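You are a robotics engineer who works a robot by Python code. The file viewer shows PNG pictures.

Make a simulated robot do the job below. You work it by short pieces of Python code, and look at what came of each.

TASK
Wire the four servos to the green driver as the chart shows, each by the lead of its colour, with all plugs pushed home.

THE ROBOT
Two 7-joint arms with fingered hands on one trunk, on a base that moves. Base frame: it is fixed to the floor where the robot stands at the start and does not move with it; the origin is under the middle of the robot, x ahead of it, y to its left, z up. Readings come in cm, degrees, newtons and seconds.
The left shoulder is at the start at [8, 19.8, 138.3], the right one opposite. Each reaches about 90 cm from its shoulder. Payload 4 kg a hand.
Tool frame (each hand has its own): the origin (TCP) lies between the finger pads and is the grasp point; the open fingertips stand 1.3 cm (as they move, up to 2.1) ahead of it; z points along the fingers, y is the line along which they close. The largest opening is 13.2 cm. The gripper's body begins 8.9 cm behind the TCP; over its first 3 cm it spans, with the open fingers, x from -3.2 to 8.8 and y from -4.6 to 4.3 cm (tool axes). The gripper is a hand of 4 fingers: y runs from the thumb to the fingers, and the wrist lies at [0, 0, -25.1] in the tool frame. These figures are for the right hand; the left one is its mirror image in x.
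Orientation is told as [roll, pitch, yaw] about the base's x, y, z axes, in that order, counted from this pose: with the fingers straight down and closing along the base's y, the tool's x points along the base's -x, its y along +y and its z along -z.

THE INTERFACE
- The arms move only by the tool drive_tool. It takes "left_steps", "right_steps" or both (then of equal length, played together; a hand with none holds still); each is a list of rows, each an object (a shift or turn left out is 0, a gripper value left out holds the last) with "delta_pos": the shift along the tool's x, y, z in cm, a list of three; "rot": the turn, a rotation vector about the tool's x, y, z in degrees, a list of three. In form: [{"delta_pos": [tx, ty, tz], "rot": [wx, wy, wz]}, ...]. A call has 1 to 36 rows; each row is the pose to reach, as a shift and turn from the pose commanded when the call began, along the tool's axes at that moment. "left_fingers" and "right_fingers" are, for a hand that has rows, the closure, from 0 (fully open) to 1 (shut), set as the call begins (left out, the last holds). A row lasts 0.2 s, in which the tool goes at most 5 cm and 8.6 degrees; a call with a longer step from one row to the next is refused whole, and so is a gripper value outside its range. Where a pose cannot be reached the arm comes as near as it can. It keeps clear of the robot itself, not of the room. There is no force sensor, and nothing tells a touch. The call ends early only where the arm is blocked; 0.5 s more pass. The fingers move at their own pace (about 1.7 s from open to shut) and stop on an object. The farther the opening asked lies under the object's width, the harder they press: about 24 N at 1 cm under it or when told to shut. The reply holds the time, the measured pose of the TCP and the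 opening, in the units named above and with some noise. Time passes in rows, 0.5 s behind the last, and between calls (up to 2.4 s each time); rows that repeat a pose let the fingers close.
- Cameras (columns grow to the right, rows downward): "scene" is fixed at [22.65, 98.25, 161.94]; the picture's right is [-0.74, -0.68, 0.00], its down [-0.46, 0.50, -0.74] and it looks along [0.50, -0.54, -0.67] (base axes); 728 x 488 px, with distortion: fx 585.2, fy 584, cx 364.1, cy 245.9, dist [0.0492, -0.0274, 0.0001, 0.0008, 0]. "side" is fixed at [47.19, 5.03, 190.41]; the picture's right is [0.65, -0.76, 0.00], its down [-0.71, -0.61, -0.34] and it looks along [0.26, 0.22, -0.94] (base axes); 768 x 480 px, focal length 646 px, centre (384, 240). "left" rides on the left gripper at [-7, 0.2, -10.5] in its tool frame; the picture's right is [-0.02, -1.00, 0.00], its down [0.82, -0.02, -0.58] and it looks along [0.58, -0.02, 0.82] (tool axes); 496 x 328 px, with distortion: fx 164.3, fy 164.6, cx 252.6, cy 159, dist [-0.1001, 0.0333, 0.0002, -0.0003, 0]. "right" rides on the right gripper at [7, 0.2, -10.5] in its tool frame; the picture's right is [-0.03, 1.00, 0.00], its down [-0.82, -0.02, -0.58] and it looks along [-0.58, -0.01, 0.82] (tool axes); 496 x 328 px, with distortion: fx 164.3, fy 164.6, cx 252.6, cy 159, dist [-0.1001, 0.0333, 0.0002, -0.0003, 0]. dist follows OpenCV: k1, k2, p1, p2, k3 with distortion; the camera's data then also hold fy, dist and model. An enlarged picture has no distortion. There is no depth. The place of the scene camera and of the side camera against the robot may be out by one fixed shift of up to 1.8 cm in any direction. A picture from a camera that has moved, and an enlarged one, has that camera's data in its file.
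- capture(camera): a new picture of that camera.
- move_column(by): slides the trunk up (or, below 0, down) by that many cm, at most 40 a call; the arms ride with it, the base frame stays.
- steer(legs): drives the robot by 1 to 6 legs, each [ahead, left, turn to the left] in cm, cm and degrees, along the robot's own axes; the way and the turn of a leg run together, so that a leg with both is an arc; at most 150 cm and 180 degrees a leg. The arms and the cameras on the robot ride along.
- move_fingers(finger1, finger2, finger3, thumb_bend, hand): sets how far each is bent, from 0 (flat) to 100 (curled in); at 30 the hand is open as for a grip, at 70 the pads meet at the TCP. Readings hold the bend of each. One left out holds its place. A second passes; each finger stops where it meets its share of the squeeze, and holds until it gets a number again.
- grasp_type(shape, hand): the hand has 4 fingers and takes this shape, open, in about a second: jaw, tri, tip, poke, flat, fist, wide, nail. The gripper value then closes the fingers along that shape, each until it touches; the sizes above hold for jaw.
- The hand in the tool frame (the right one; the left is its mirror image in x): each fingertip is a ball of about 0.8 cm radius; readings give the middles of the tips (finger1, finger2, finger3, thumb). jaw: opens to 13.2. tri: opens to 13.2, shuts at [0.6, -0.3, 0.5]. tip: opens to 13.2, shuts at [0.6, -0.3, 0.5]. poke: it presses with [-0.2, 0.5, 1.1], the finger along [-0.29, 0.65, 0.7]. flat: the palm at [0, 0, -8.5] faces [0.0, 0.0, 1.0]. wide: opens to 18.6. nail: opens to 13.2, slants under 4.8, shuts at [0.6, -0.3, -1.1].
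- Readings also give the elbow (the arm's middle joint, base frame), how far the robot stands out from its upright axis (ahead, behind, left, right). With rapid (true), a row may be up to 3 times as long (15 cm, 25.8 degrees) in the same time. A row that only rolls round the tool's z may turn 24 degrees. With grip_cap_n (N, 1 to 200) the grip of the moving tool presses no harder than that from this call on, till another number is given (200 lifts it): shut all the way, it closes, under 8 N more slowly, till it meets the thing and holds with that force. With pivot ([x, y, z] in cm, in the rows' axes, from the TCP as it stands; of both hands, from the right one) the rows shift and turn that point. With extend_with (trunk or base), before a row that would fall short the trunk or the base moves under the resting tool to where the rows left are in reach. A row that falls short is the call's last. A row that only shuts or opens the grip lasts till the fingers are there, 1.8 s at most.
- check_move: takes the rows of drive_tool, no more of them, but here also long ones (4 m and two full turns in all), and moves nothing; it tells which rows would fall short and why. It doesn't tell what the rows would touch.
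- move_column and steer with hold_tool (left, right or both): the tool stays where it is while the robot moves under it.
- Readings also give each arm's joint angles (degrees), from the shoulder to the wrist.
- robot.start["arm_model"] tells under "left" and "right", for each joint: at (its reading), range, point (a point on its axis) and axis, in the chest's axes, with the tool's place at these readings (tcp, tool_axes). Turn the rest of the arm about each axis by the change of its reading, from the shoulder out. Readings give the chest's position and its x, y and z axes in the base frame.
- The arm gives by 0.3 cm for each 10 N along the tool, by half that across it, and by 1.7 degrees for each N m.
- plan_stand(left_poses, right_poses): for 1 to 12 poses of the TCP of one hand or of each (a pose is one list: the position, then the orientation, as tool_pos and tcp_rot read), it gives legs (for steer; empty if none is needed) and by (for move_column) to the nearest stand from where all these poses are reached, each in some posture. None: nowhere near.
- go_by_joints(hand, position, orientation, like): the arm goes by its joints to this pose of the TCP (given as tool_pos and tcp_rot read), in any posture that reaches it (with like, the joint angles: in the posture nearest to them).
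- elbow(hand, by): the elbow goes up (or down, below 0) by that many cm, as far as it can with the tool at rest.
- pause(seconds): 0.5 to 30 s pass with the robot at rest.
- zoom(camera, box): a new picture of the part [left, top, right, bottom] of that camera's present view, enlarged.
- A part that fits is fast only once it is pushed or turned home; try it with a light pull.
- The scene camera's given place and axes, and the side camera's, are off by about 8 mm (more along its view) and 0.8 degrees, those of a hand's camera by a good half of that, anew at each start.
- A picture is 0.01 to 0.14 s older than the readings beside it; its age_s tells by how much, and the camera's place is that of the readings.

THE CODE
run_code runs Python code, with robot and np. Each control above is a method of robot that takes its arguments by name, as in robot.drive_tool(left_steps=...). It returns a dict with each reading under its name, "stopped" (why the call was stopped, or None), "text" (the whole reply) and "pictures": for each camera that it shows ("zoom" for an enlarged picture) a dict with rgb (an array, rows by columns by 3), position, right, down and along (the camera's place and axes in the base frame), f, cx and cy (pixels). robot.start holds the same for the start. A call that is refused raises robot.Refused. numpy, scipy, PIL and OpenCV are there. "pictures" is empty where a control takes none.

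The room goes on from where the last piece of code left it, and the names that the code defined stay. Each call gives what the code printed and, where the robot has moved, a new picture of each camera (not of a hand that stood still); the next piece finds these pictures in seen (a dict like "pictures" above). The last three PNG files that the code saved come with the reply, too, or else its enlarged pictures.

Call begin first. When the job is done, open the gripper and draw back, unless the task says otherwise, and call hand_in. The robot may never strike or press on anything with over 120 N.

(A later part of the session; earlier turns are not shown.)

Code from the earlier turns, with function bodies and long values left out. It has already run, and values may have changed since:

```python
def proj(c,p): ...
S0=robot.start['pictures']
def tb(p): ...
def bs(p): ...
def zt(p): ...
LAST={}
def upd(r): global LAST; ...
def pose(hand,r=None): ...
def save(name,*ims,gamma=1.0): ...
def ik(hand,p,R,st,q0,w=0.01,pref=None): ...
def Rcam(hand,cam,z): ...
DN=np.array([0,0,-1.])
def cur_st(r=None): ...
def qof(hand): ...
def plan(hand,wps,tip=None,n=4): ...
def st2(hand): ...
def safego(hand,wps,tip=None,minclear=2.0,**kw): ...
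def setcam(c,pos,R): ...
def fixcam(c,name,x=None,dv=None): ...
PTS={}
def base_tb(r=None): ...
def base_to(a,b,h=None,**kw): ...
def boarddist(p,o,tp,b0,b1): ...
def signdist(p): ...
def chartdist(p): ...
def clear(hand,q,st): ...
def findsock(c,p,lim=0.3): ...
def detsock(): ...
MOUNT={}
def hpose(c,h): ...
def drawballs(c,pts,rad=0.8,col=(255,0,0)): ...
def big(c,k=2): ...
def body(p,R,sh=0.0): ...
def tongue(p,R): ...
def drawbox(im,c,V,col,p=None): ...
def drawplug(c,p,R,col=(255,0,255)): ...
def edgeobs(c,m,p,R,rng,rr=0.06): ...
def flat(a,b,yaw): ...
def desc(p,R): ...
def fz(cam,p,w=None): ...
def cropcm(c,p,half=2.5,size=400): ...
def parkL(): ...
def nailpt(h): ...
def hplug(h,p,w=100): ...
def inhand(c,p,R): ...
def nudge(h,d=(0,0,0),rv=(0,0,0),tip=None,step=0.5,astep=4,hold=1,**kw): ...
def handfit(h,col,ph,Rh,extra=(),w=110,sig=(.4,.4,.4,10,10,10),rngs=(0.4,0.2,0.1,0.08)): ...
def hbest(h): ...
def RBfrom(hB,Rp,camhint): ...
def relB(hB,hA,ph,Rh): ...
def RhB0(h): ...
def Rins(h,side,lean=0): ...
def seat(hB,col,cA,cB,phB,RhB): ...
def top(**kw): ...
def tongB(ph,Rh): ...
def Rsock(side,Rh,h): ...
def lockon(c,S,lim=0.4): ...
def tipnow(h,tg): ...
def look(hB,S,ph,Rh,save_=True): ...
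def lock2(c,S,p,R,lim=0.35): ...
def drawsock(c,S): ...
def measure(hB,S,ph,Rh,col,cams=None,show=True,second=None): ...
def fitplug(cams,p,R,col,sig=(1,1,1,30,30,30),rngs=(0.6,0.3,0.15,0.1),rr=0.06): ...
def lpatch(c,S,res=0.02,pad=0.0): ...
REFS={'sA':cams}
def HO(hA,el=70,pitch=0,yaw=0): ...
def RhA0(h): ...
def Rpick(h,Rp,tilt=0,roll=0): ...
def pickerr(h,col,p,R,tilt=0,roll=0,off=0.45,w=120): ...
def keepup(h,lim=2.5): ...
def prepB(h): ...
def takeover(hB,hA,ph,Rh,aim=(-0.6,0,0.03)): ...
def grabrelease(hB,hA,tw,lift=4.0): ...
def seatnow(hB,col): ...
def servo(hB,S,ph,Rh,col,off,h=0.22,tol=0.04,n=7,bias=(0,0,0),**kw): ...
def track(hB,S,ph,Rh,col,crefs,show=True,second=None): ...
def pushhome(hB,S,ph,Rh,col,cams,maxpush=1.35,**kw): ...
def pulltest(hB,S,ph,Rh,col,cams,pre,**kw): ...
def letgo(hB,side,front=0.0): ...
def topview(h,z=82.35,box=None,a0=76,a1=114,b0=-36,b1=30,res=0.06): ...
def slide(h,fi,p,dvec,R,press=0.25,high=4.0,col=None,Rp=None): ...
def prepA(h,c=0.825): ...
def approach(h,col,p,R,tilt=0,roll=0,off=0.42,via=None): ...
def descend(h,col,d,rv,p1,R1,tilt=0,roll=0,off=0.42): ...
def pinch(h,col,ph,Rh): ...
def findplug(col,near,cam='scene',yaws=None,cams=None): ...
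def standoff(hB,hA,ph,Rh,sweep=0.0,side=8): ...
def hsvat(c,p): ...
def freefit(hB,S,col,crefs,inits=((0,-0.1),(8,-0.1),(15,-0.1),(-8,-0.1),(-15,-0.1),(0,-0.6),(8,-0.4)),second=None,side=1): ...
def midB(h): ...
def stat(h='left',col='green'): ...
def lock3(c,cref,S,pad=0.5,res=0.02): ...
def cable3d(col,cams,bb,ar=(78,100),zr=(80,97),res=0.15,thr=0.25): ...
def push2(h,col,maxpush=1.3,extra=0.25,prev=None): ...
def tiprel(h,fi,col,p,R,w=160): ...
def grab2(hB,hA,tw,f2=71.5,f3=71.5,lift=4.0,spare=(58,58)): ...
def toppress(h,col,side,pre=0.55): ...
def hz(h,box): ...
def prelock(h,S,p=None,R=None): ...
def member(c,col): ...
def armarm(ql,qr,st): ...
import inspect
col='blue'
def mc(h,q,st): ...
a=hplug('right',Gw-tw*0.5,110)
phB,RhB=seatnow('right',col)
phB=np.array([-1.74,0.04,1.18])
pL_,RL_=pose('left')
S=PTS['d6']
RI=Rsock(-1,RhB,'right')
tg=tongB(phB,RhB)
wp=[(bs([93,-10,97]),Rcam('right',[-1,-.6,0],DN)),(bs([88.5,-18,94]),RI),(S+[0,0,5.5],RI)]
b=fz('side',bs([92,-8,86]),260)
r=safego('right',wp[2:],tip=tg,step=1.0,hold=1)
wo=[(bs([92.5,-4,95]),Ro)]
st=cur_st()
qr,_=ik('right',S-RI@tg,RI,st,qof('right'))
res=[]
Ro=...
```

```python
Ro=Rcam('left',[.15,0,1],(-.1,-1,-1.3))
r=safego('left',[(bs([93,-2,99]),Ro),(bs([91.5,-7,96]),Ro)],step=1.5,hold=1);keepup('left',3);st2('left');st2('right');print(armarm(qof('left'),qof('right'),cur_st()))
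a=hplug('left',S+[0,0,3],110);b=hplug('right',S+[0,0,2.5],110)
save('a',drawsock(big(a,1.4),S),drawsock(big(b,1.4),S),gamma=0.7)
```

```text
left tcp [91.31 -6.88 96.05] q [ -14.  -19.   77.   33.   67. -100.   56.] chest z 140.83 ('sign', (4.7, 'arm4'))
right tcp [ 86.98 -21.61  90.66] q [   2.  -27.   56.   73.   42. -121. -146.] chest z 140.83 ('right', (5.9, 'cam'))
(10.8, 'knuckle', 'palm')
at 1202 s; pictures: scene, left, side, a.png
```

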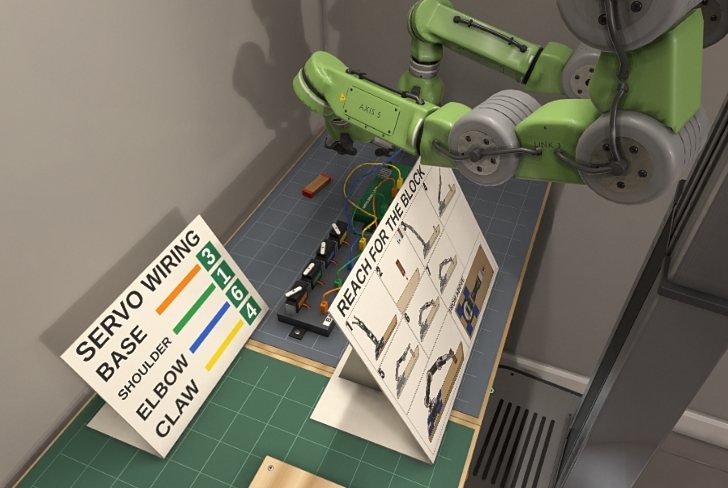

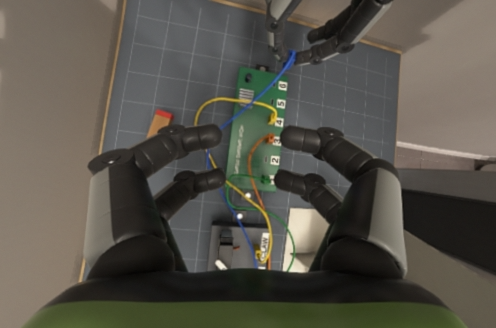

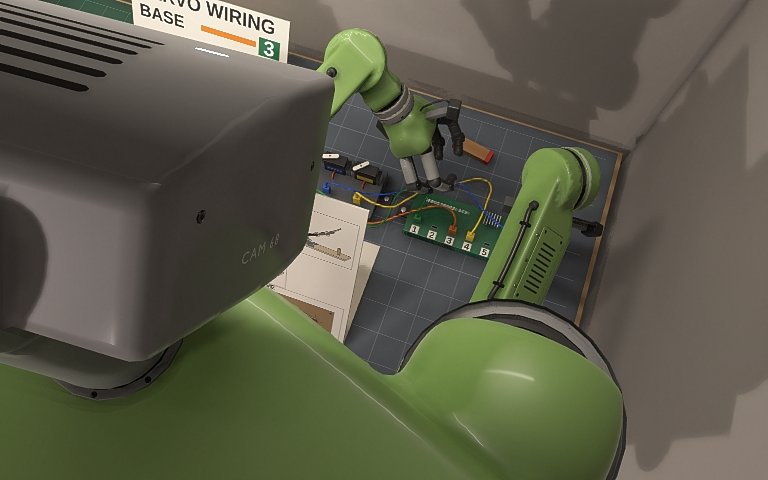

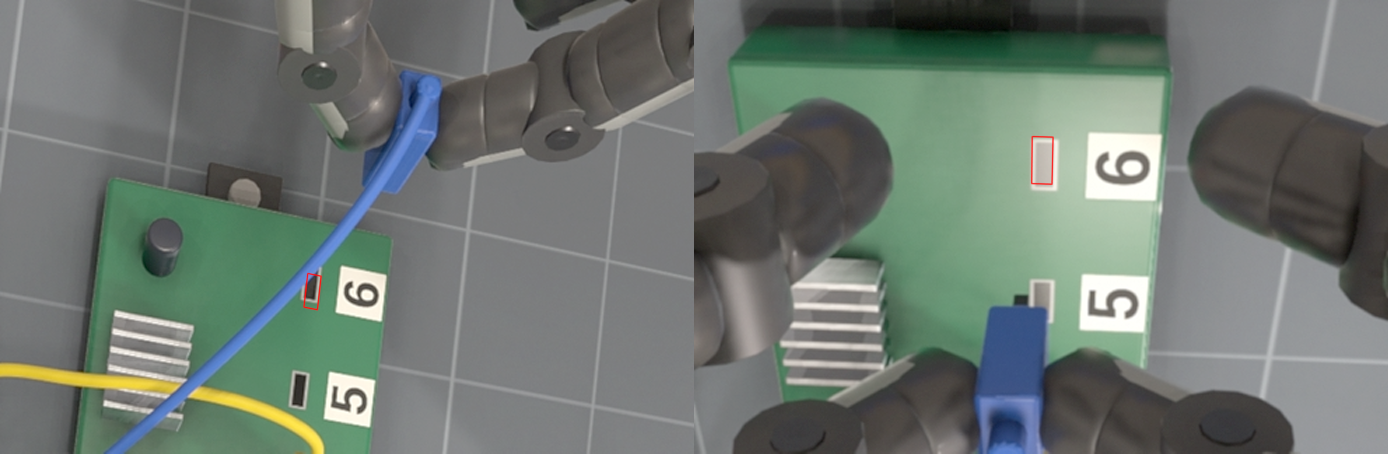

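```python
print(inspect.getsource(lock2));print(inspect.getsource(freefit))
tp_,R_=tipnow('right',tg);print(tb(tp_-S))
nudge('right',S+[0,0,1.5]-tp_,step=0.5,hold=2);tp_,R_=tipnow('right',tg);print(tb(tp_-S));st2('right')
a=hplug('left',S+[0,0,1.5],83);b=hplug('right',S+[0,0,1.5],83)
save('a',drawsock(big(a,1.4),S),drawsock(big(b,1.4),S),gamma=0.7)
```

```text
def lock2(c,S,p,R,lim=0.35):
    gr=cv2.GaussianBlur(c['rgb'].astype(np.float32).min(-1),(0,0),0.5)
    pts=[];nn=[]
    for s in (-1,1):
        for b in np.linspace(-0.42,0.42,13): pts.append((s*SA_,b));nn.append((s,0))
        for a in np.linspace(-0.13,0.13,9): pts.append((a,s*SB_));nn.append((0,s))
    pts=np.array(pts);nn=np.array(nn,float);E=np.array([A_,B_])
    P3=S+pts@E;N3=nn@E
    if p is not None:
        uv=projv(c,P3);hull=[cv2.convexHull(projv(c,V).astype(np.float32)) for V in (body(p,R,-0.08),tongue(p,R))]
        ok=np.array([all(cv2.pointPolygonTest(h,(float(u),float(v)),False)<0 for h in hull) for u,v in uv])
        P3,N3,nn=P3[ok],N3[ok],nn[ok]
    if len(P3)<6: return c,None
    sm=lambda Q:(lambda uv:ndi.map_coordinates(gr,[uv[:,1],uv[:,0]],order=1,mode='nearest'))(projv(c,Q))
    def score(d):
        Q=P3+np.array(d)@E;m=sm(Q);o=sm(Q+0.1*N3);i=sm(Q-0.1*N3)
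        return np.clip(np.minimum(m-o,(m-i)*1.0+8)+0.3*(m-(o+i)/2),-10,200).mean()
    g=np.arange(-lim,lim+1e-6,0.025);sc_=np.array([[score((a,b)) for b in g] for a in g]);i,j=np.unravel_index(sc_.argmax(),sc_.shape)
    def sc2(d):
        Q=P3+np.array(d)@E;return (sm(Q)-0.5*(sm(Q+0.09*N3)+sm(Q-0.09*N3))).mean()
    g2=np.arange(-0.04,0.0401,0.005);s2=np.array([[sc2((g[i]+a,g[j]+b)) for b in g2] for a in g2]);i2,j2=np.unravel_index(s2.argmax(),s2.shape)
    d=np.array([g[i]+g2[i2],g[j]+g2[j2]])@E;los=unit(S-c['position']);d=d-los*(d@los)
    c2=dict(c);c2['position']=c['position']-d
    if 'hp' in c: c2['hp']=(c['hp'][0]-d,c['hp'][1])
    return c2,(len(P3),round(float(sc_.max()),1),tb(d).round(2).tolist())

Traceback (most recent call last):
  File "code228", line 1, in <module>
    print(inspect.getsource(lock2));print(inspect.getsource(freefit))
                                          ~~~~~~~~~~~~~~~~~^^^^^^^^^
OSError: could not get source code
at 1202 s; pictures: none, as the robot has not moved
```

```python
tp_,R_=tipnow('right',tg);print(tb(tp_-S))
nudge('right',S+[0,0,1.5]-tp_,step=0.5,hold=2);tp_,R_=tipnow('right',tg);print(tb(tp_-S));st2('right')
a=hplug('left',S+[0,0,1.5],83);b=hplug('right',S+[0,0,1.5],83)
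save('a',drawsock(big(a,1.4),S),drawsock(big(b,1.4),S),gamma=0.7)
```

```text
[0.13 0.08 5.46]
[-0.08  0.02  1.5 ]
right tcp [ 86.73 -21.63  86.76] q [   2.  -25.   51.   71.   37. -113. -151.] chest z 140.83 ('right', (5.9, 'cam'))
at 1204 s; pictures: scene, right, side, a.png
```

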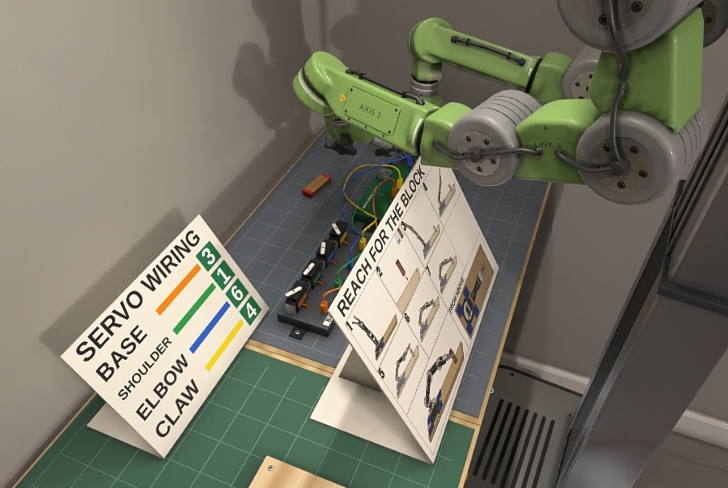

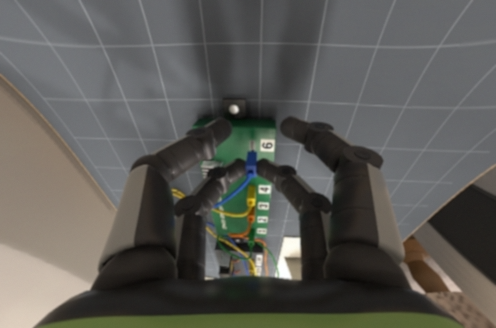

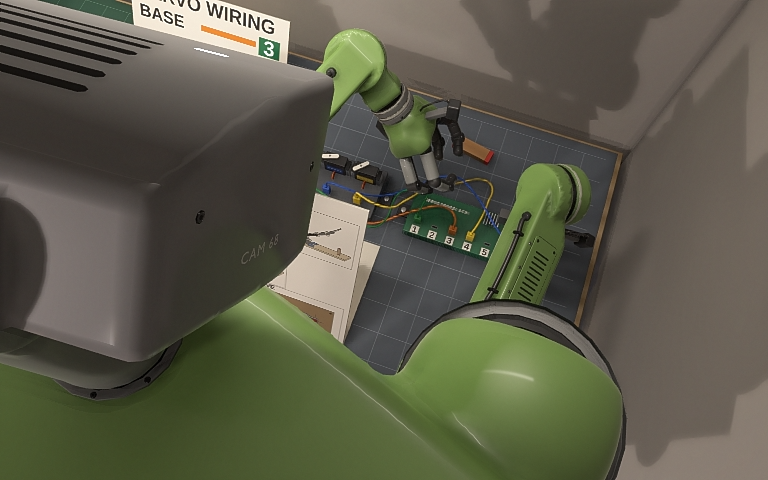

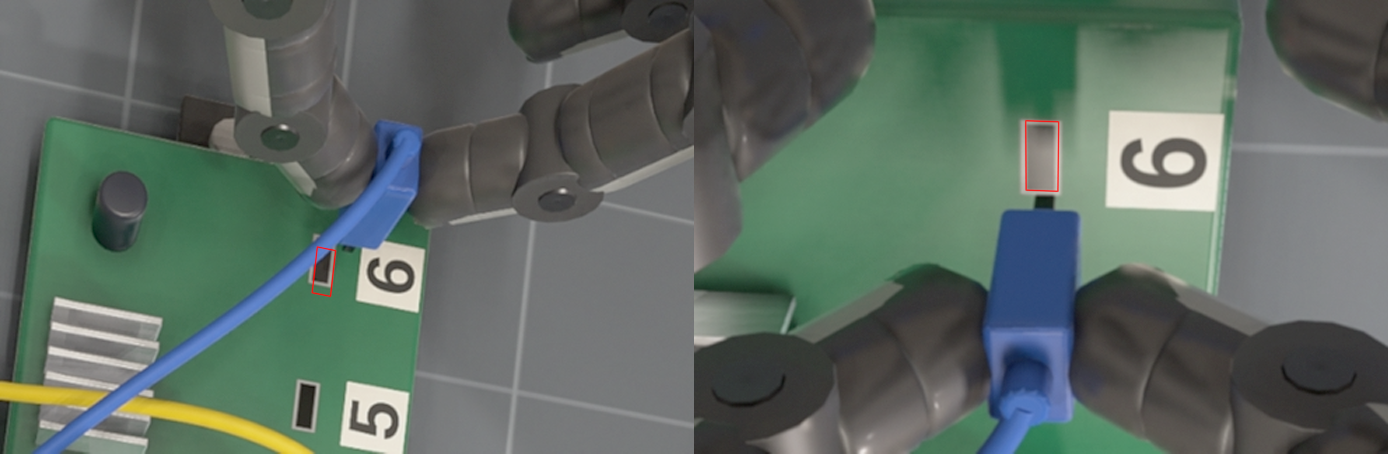

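```python
st=cur_st();qr=qof('right');res=[]
for ta in [86,87.5,89]:
  for tb_ in [-2,-4,-6]:
    for tz in [95,96]:
      for zz in [(-.1,-1,-1.3),(-.3,-1,-1.3),(-.3,-1,-1.6),(-.5,-1,-1.3)]:
        Ro=Rcam('left',[0,0,1],zz);pt=bs([ta,tb_,tz])
        ql,el=ik('left',pt,Ro,st,qof('left'))
        cp=pt+Ro@MOUNT['left'][0];c0=fixcam(setcam(dict(S0['left']),cp,Ro@MOUNT['left'][1]),'left');u_,v_=proj(c0,S)
        sg=clear('left',ql,st)['sign'];aa=armarm(ql,qr,st)[0]
        if el<0.1 and sg[0]>2.8 and aa>5 and v_>35: res.append((round(float(tb(cp)[0]),1),(ta,tb_,tz),zz,tb(cp).round(1),round(u_),round(v_),sg,aa))
res.sort(key=lambda x:x[0])
for x_ in res[:14]: print(x_)
```

```text
(86.2, (86, -2, 95), (-0.3, -1, -1.6), array([ 86.2,  -2.2, 107.6]), 215, 44, (4.5, 'arm4'), 12.2)
(86.2, (86, -2, 96), (-0.3, -1, -1.6), array([ 86.2,  -2.2, 108.6]), 216, 48, (5.2, 'arm4'), 12.0)
(86.2, (86, -4, 95), (-0.3, -1, -1.6), array([ 86.2,  -4.2, 107.6]), 218, 56, (4.4, 'arm4'), 10.2)
(86.2, (86, -4, 96), (-0.3, -1, -1.6), array([ 86.2,  -4.2, 108.6]), 220, 60, (5.1, 'arm4'), 10.0)
(86.2, (86, -6, 95), (-0.3, -1, -1.6), array([ 86.2,  -6.2, 107.6]), 222, 68, (4.4, 'arm4'), 8.3)
(86.2, (86, -6, 96), (-0.3, -1, -1.6), array([ 86.2,  -6.2, 108.6]), 223, 71, (5.1, 'arm4'), 8.1)
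(86.3, (86, -2, 95), (-0.1, -1, -1.3), array([ 86.3,  -1.1, 107.6]), 237, 51, (3.6, 'arm4'), 13.2)
(86.3, (86, -2, 96), (-0.1, -1, -1.3), array([ 86.3,  -1.1, 108.6]), 238, 55, (4.3, 'arm4'), 13.1)
(86.3, (86, -4, 95), (-0.1, -1, -1.3), array([ 86.3,  -3.1, 107.6]), 238, 63, (3.5, 'arm4'), 11.3)
(86.3, (86, -4, 96), (-0.1, -1, -1.3), array([ 86.3,  -3.1, 108.6]), 238, 66, (4.3, 'arm4'), 11.1)
(86.3, (86, -6, 95), (-0.1, -1, -1.3), array([ 86.3,  -5.1, 107.6]), 239, 74, (3.5, 'arm4'), 9.3)
(86.3, (86, -6, 96), (-0.1, -1, -1.3), array([ 86.3,  -5.1, 108.6]), 239, 77, (4.2, 'arm4'), 9.1)
(86.5, (86, -2, 95), (-0.3, -1, -1.3), array([ 86.5,  -1. , 107.6]), 217, 58, (3.5, 'arm4'), 13.4)
(86.5, (86, -2, 96), (-0.3, -1, -1.3), array([ 86.5,  -1. , 108.6]), 218, 62, (4.2, 'arm4'), 13.3)
at 1204 s; pictures: none, as the robot has not moved
```

```python
Ro=Rcam('left',[0,0,1],(-.2,-1,-1.35))
r=safego('left',[(bs([86.5,-3,96]),Ro)],step=1.2,hold=2);keepup('left',3);st2('left');st2('right')
pb_,Rb_=hbest('right');prelock('left',S,pb_+Rb_@phB,Rb_@RhB)
off,cams,Rw=measure('right',S,phB,RhB,col)
```

```text
left tcp [86.61 -3.02 95.99] q [ -11.  -32.   82.   42.   72. -108.   39.] chest z 140.82 ('sign', (4.5, 'arm4'))
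right tcp [ 86.61 -21.78  86.72] q [   2.  -25.   50.   71.   37. -113. -151.] chest z 140.82 ('right', (5.8, 'cam'))
prelock (44, 89.3, [-0.1, -0.13, 0.09])
B (44, 59.4, [-0.08, 0.11, 0.06]) [(32, 0.012)] A (44, 93.8, [0.0, 0.0, -0.0]) [(35, 0.025)]
  offset [-0.15  0.05  1.36] gap [0.0, 0.0] | B alone [-0.16 -0.08  1.57] reading [-0.16 -0.17  1.46] t [ 0.    0.01 -1.  ] w [ 0.01 -1.   -0.01] seat [-1.75  0.03  1.18]
at 1206 s; pictures: scene, left, side, a.png
```

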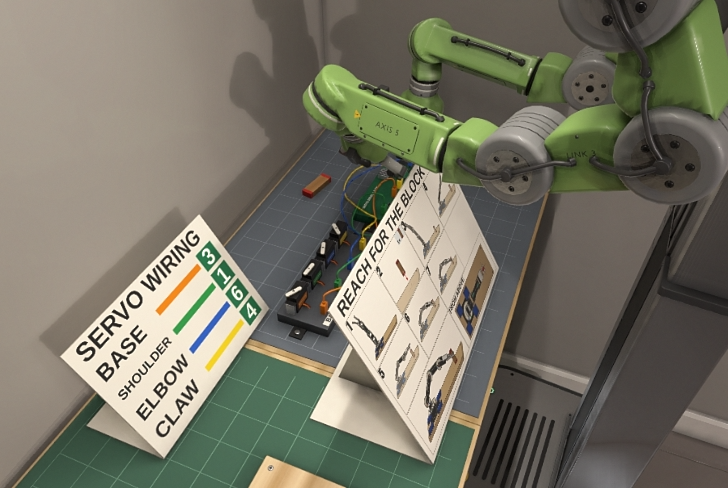

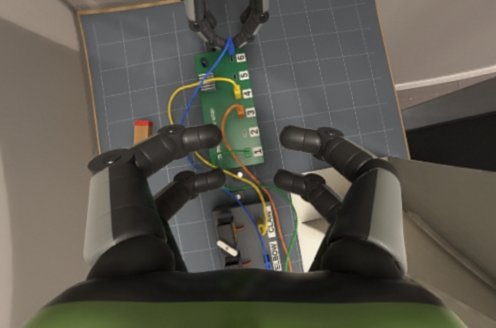

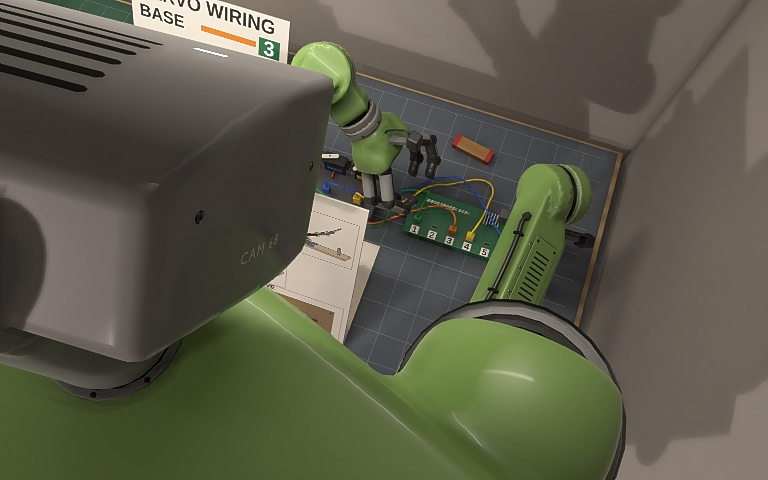

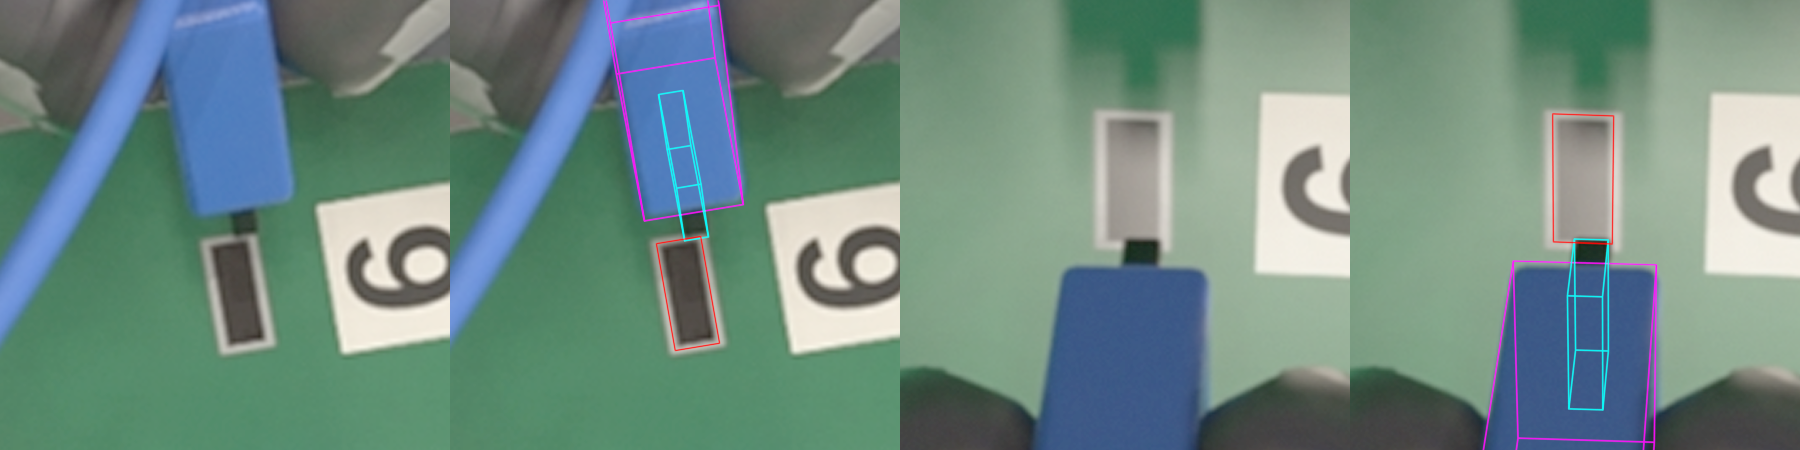

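```python
off,cams,ok=servo('right',S,phB,RhB,col,off);print(ok)
off,cams,Rw=measure('right',S,phB,RhB,col)
```

```text
B (20, 98.5, [-0.12, 0.03, 0.01]) [(32, 0.015)] A (25, 92.2, [0.05, -0.04, 0.03]) [(34, 0.025)]
  offset [-0.01  0.05  0.44] gap [0.01, 0.01] | B alone [-0.01 -0.05  0.6 ] reading [ 0.03 -0.11  0.59] t [ 0.01  0.   -1.  ] w [ 0.01 -1.   -0.  ] seat [-1.75  0.03  1.18]
B (18, 93.2, [-0.15, 0.06, 0.03]) [(32, 0.015)] A (21, 105.7, [0.05, -0.05, 0.03]) [(34, 0.02)]
  offset [-0.02 -0.02  0.36] gap [0.01, 0.01] | B alone [-0.01 -0.02  0.38] reading [-0.04 -0.14  0.44] t [ 0.01  0.   -1.  ] w [ 0.01 -1.   -0.  ] seat [-1.75  0.03  1.18]
True
B (18, 88.0, [-0.15, 0.06, 0.03]) [(32, 0.013)] A (21, 91.7, [0.05, -0.05, 0.03]) [(34, 0.02)]
  offset [-0.02 -0.02  0.36] gap [0.01, 0.01] | B alone [-0.01 -0.03  0.38] reading [-0.04 -0.14  0.44] t [ 0.01  0.   -1.  ] w [ 0.01 -1.   -0.  ] seat [-1.75  0.03  1.18]
at 1209 s; pictures: scene, right, side, a.png
```

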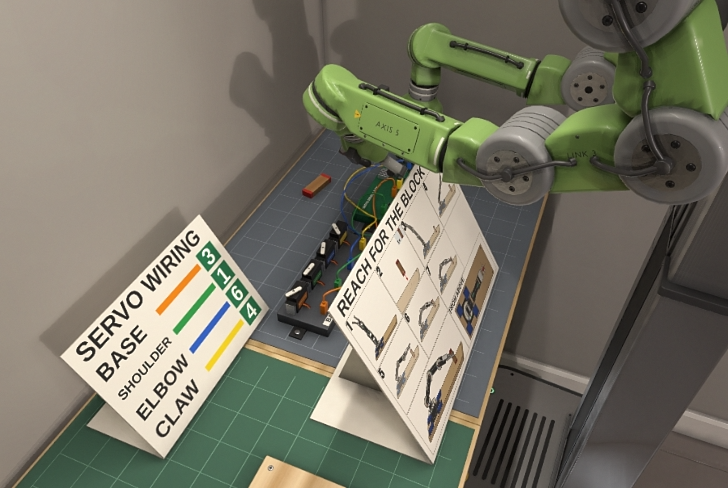

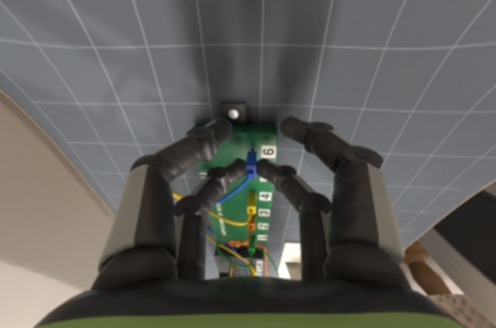

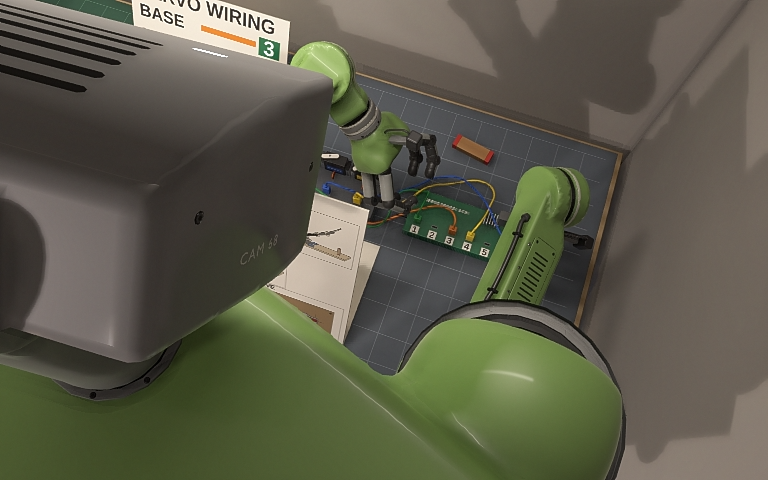

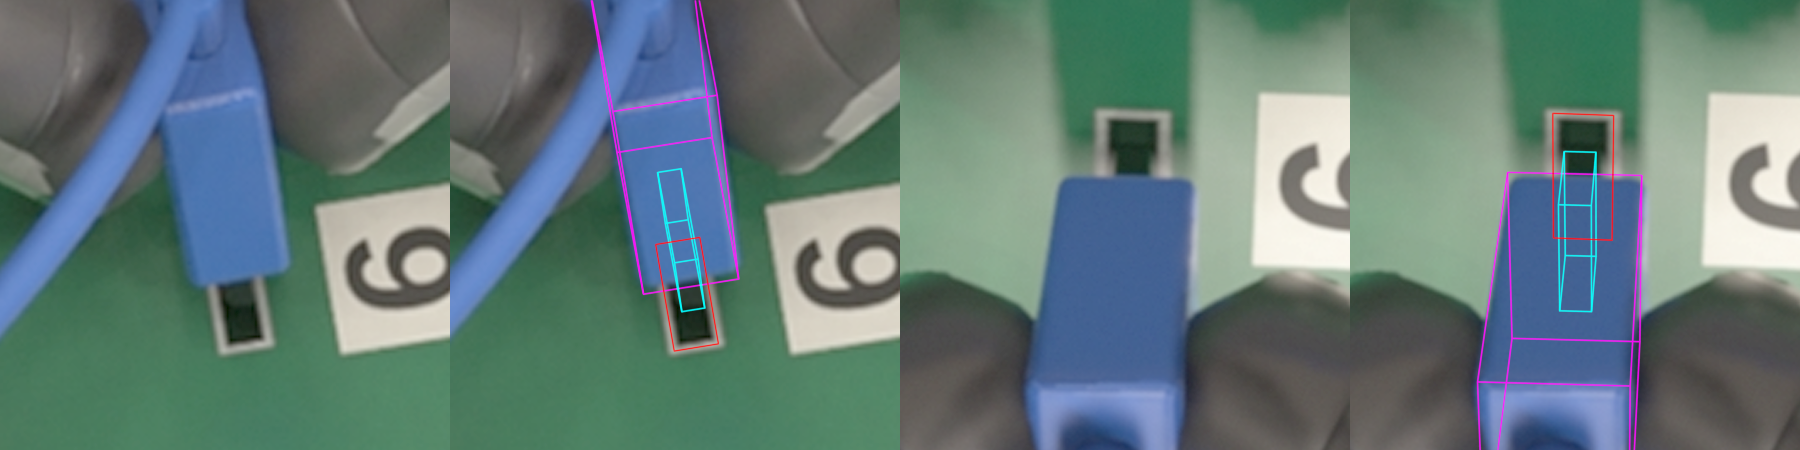

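```python
nudge('right',np.array([0,0,-0.25])-off*[.5,.5,1],step=.15,hold=2)
o,Rw,sp,sR=stat('right',col)
```

```text
tongue [ 0.06 -0.01 -0.12] t [ 0.03  0.01 -1.  ] w [ 0.05 -1.   -0.01] [(34, 0.016), (32, 0.024)] seat [-1.8   0.05  1.28] t in hand [-0.01  0.05  1.  ] (0.047, [0.04, -0.04, 0.03]) (0.042, [-0.14, 0.05, 0.02])
   tips [[-1.8, 0.9, 0.55], [-1.86, -1.11, 0.71], [1.87, -2.06, 0.49]] [57.0, 69.0, 68.0, 62.0] tcp [ 86.85 -21.75  85.24] z [ 0.07 -0.   -1.  ] sign 17.3
at 1210 s; pictures: scene, right, side, a.png
```

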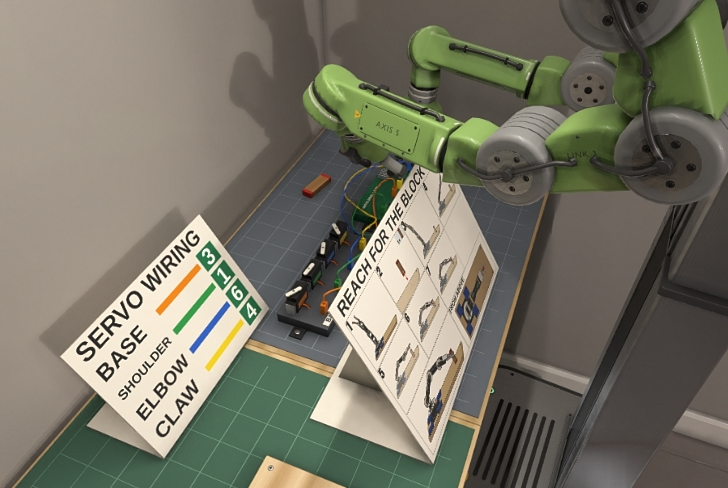

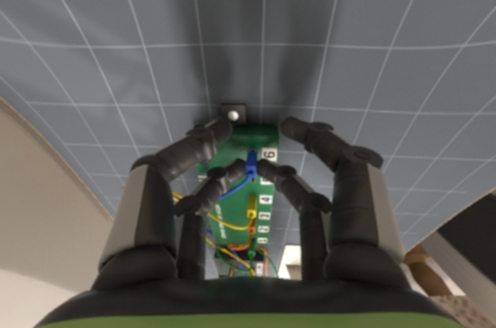

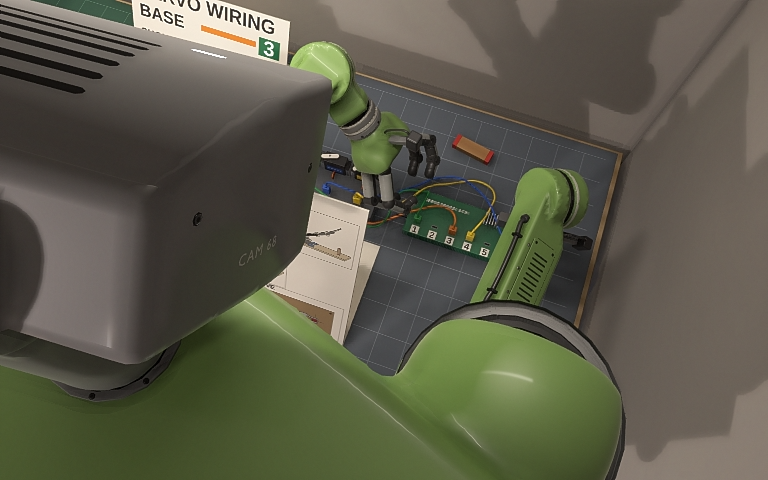

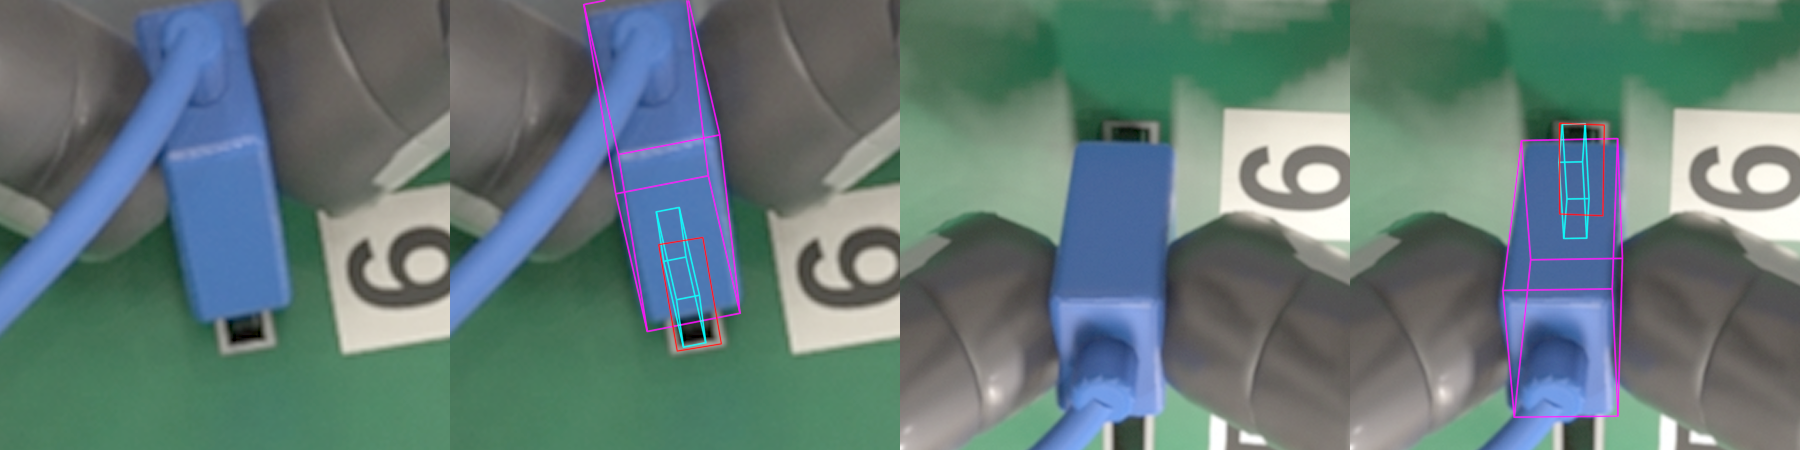

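```python
o,pre=push2('right',col,maxpush=1.1);print(tb(o),pre)
```

```text
tongue [ 0.   -0.06 -0.12] t [-0.01 -0.03 -1.  ] w [ 0.   -1.    0.03] [(32, 0.024), (33, 0.013)] seat [-1.82  0.04  1.28] t in hand [0.02 0.09 1.  ] (0.047, [0.04, -0.04, 0.03]) (0.041, [-0.14, 0.05, 0.02])
   tips [[-1.8, 0.9, 0.55], [-1.86, -1.11, 0.71], [1.87, -2.06, 0.49]] [57.0, 69.0, 68.0, 62.0] tcp [ 86.85 -21.75  85.24] z [ 0.07 -0.   -1.  ] sign 17.3
tongue [-0.07  0.02 -0.29] t [-0.07  0.02 -1.  ] w [-0.02 -1.   -0.02] [(36, 0.017), (31, 0.036)] seat [-1.77  0.05  1.13] t in hand [-0.03  0.14  0.99] (0.051, [0.06, -0.04, 0.03]) (0.056, [-0.1, 0.03, 0.01])
   tips [[-1.79, 0.87, 0.5], [-1.83, -1.08, 0.62], [1.87, -2.06, 0.49]] [57.0, 70.0, 68.0, 62.0] tcp [ 86.84 -21.74  84.97] z [ 0.08 -0.   -1.  ] sign 17.3
tongue [ 0.01 -0.01 -0.37] t [-0.02 -0.02 -1.  ] w [ 0.03 -1.    0.02] [(22, 0.007), (34, 0.013)] seat [-1.8   0.    1.13] t in hand [0.02 0.1  1.  ] (0.06, [0.06, -0.04, 0.03]) (0.062, [-0.12, 0.06, 0.03])
   tips [[-1.79, 0.87, 0.5], [-1.83, -1.08, 0.62], [1.87, -2.06, 0.49]] [57.0, 70.0, 68.0, 62.0] tcp [ 86.76 -21.63  84.85] z [ 0.08  0.   -1.  ] sign 17.2
tongue [ 0.03  0.01 -0.67] t [ 0.03 -0.   -1.  ] w [ 0.08 -1.    0.  ] [(35, 0.02), (32, 0.038)] seat [-1.84  0.01  1.19] t in hand [-0.    0.05  1.  ] (0.077, [0.06, -0.05, 0.04]) (0.105, [-0.1, 0.0, -0.01])
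   tips [[-1.79, 0.87, 0.5], [-1.83, -1.08, 0.62], [1.87, -2.06, 0.49]] [57.0, 70.0, 68.0, 62.0] tcp [ 86.66 -21.78  84.59] z [ 0.08 -0.   -1.  ] sign 17.2
tongue [ 0.06 -0.21 -0.31] t [ 0.02  0.02 -1.  ] w [ 0.05 -1.   -0.02] [(25, 0.019), (33, 0.02)] seat [-1.55 -0.07  0.47] t in hand [-0.02  0.05  1.  ] (0.106, [0.06, -0.05, 0.04]) (0.134, [-0.18, 0.06, 0.03])
   tips [[-1.79, 0.76, 0.38], [-1.83, -1.08, 0.62], [1.87, -2.06, 0.49]] [57.0, 70.0, 68.0, 62.0] tcp [ 86.66 -21.83  84.2 ] z [ 0.08 -0.   -1.  ] sign 17.2
[ 0.06 -0.21 -0.31] 0.8915852910217661
at 1215 s; pictures: scene, right, side, a.png
```

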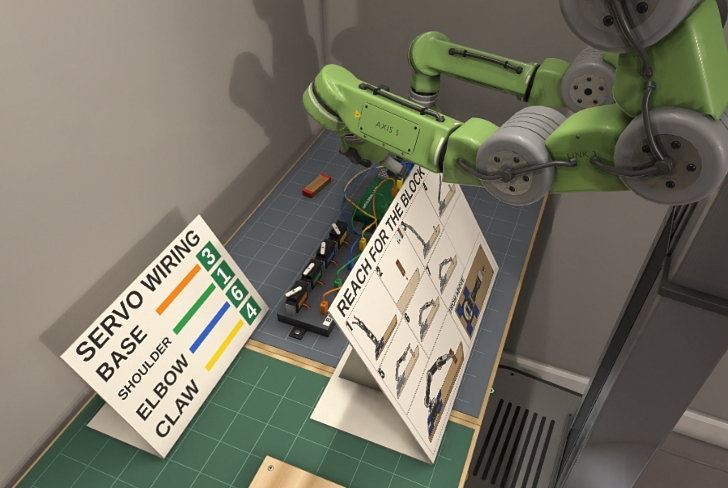

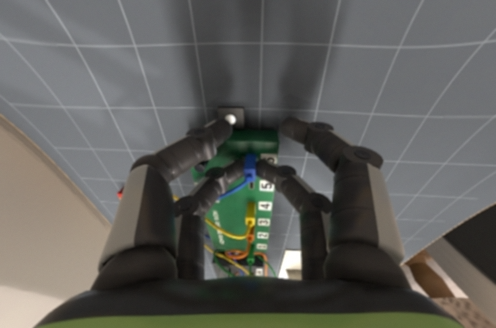

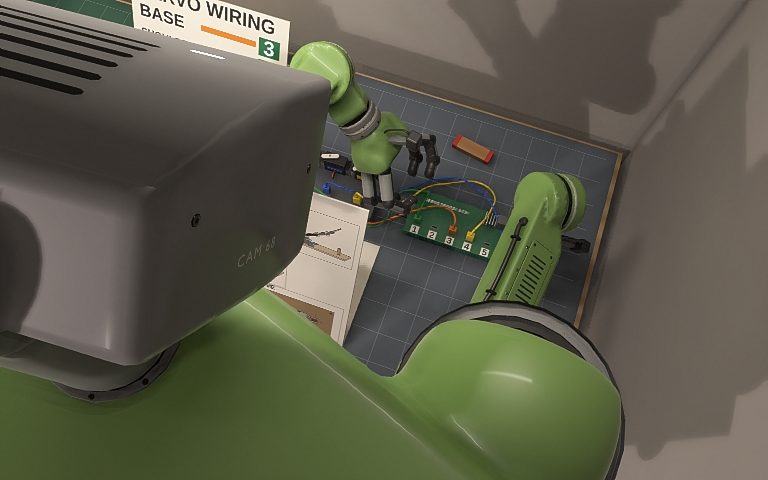

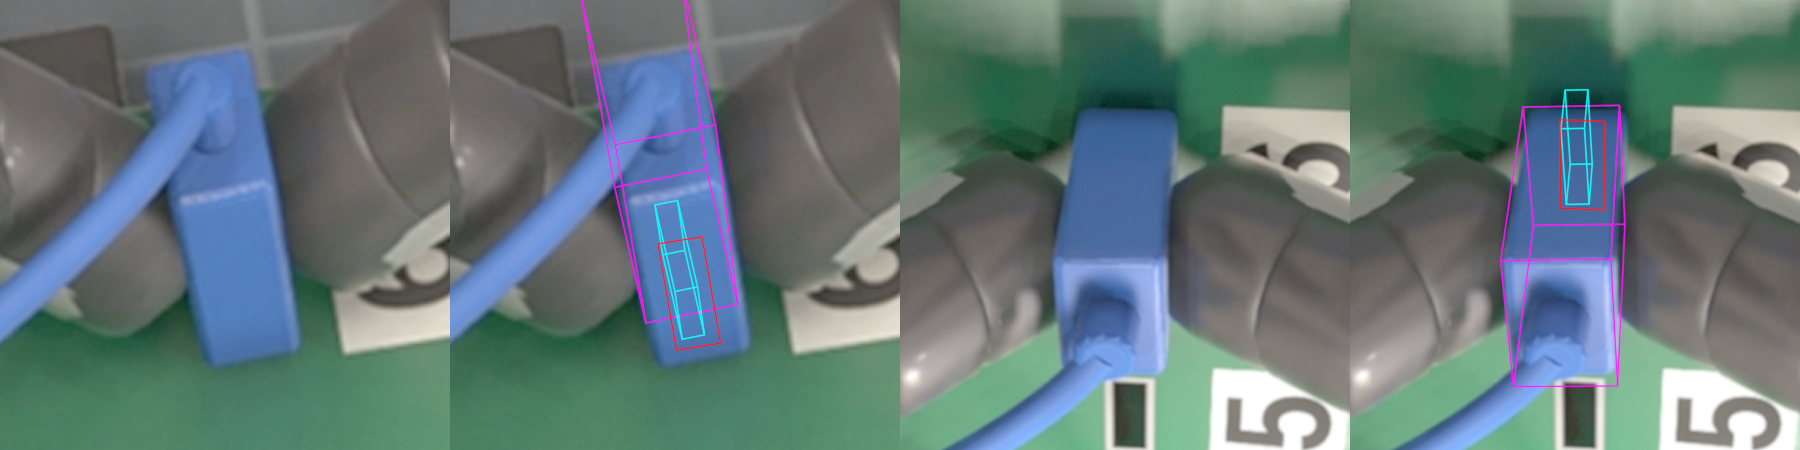

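```python
nudge('right',[0,0,0.2],step=0.1,hold=1)
upd(robot.move_fingers(finger2=64,finger3=64,hand='right'));print(LAST['right_fingertips'])
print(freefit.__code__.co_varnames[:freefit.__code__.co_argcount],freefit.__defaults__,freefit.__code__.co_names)
o,Rw,sp,sR=stat('right',col)
```

```text
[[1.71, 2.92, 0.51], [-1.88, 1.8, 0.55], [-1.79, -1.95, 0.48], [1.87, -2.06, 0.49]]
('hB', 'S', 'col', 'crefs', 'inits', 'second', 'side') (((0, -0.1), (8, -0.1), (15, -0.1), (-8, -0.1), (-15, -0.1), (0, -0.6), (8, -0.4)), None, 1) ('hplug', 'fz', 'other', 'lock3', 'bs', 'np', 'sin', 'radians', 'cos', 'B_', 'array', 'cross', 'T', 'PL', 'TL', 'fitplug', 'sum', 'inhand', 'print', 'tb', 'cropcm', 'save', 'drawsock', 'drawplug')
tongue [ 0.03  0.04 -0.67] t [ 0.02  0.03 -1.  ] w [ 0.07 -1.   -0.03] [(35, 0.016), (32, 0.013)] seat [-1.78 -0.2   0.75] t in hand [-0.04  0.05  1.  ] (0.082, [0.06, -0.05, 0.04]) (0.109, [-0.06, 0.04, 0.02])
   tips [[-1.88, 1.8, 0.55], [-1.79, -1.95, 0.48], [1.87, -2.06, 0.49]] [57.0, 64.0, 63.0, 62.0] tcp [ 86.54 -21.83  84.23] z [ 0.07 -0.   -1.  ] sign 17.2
at 1217 s; pictures: scene, side, a.png
```

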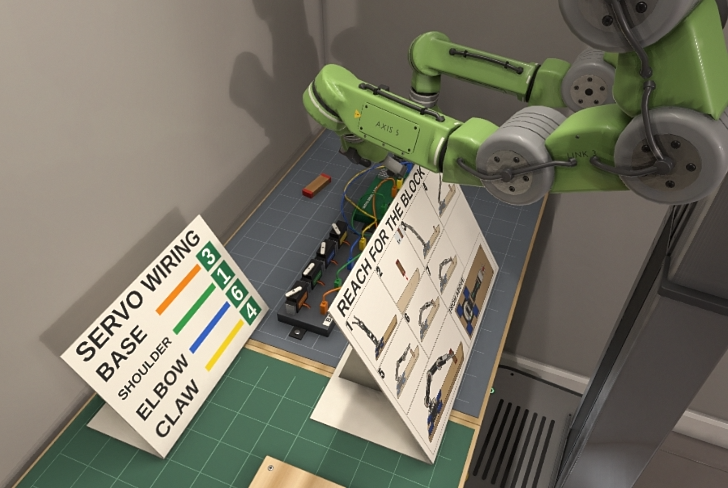

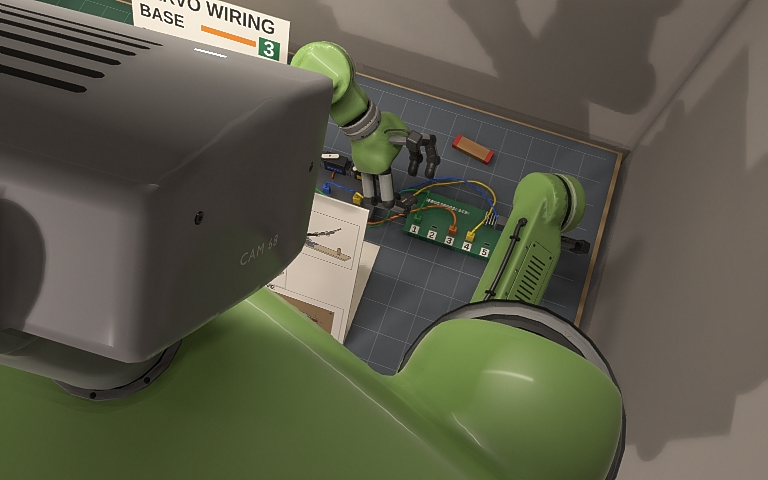

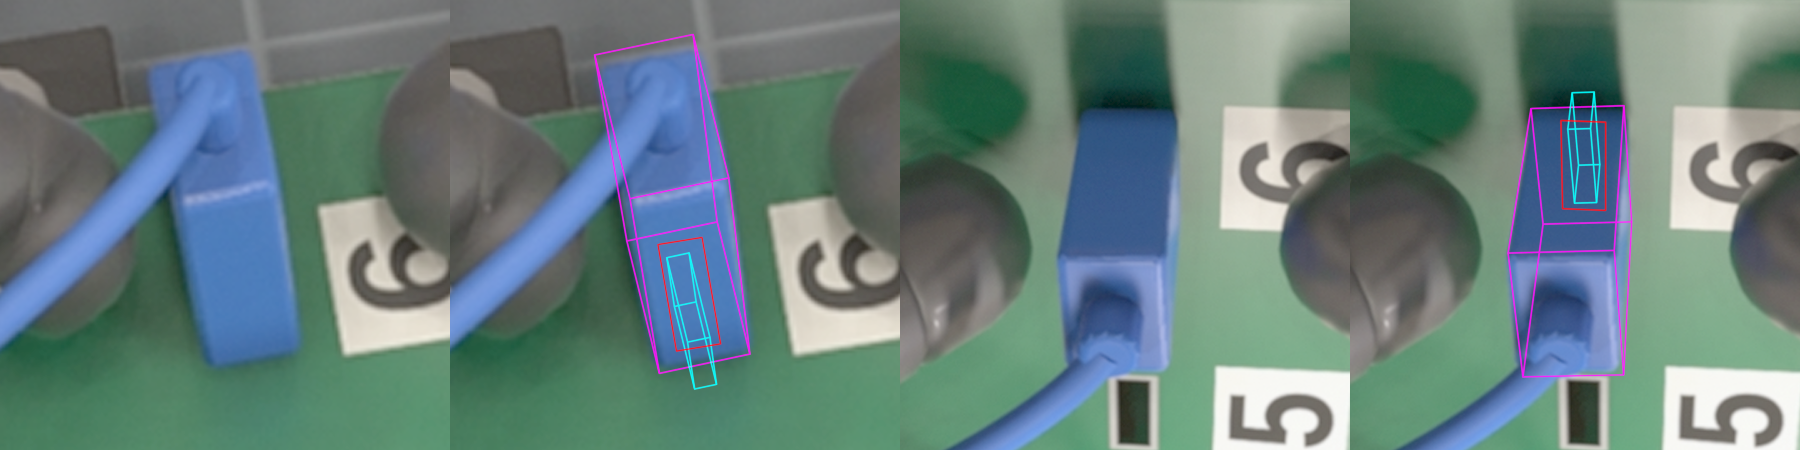

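```python
o,Rw,sp,sR=toppress('right',col,-1);REFS['d6']=cams if isinstance(REFS,dict) else None;print(type(REFS),list(REFS.keys()))
```

```text
tongue [ 0.03  0.01 -0.66] t [ 0.02  0.01 -1.  ] w [ 0.05 -1.   -0.01] [(35, 0.017), (33, 0.018)] seat [-1.81  0.07  2.95] t in hand [-0.02  0.05  1.  ] (0.04, [0.06, -0.04, 0.03]) (0.034, [-0.12, 0.02, 0.0])
   tips [[-1.88, 1.8, 0.55], [-1.82, -1.86, 0.49], [1.87, -2.06, 0.49]] [57.0, 64.0, 64.0, 62.0] tcp [ 86.66 -21.77  86.42] z [ 0.07 -0.   -1.  ] sign 17.4
balls over the top [-0.16 -0.66  1.32]
pressed [-0.12 -0.62  0.51] [[-1.85, 1.03, 0.59], [-1.81, -0.74, 0.52]] (17.6, 'arm4')
tongue [ 0.05 -0.01 -0.68] t [ 0.03 -0.   -1.  ] w [ 0.03 -1.    0.01] [(34, 0.014), (32, 0.018)] seat [-2.51  0.13  3.01] t in hand [-0.    0.04  1.  ] (0.057, [0.04, -0.05, 0.04]) (0.054, [-0.02, -0.06, -0.04])
   tips [[-1.89, 1.94, 0.5], [-1.8, -1.93, 0.51], [1.87, -2.06, 0.49]] [57.0, 63.0, 63.0, 62.0] tcp [ 86.79 -22.45  86.39] z [ 0.07 -0.   -1.  ] sign 17.8
<class 'dict'> ['sA', 'd3', 'sB', 'd1', 'sD', 'd4', 'sC', 'd6']
at 1227 s; pictures: scene, right, side, a.png
```

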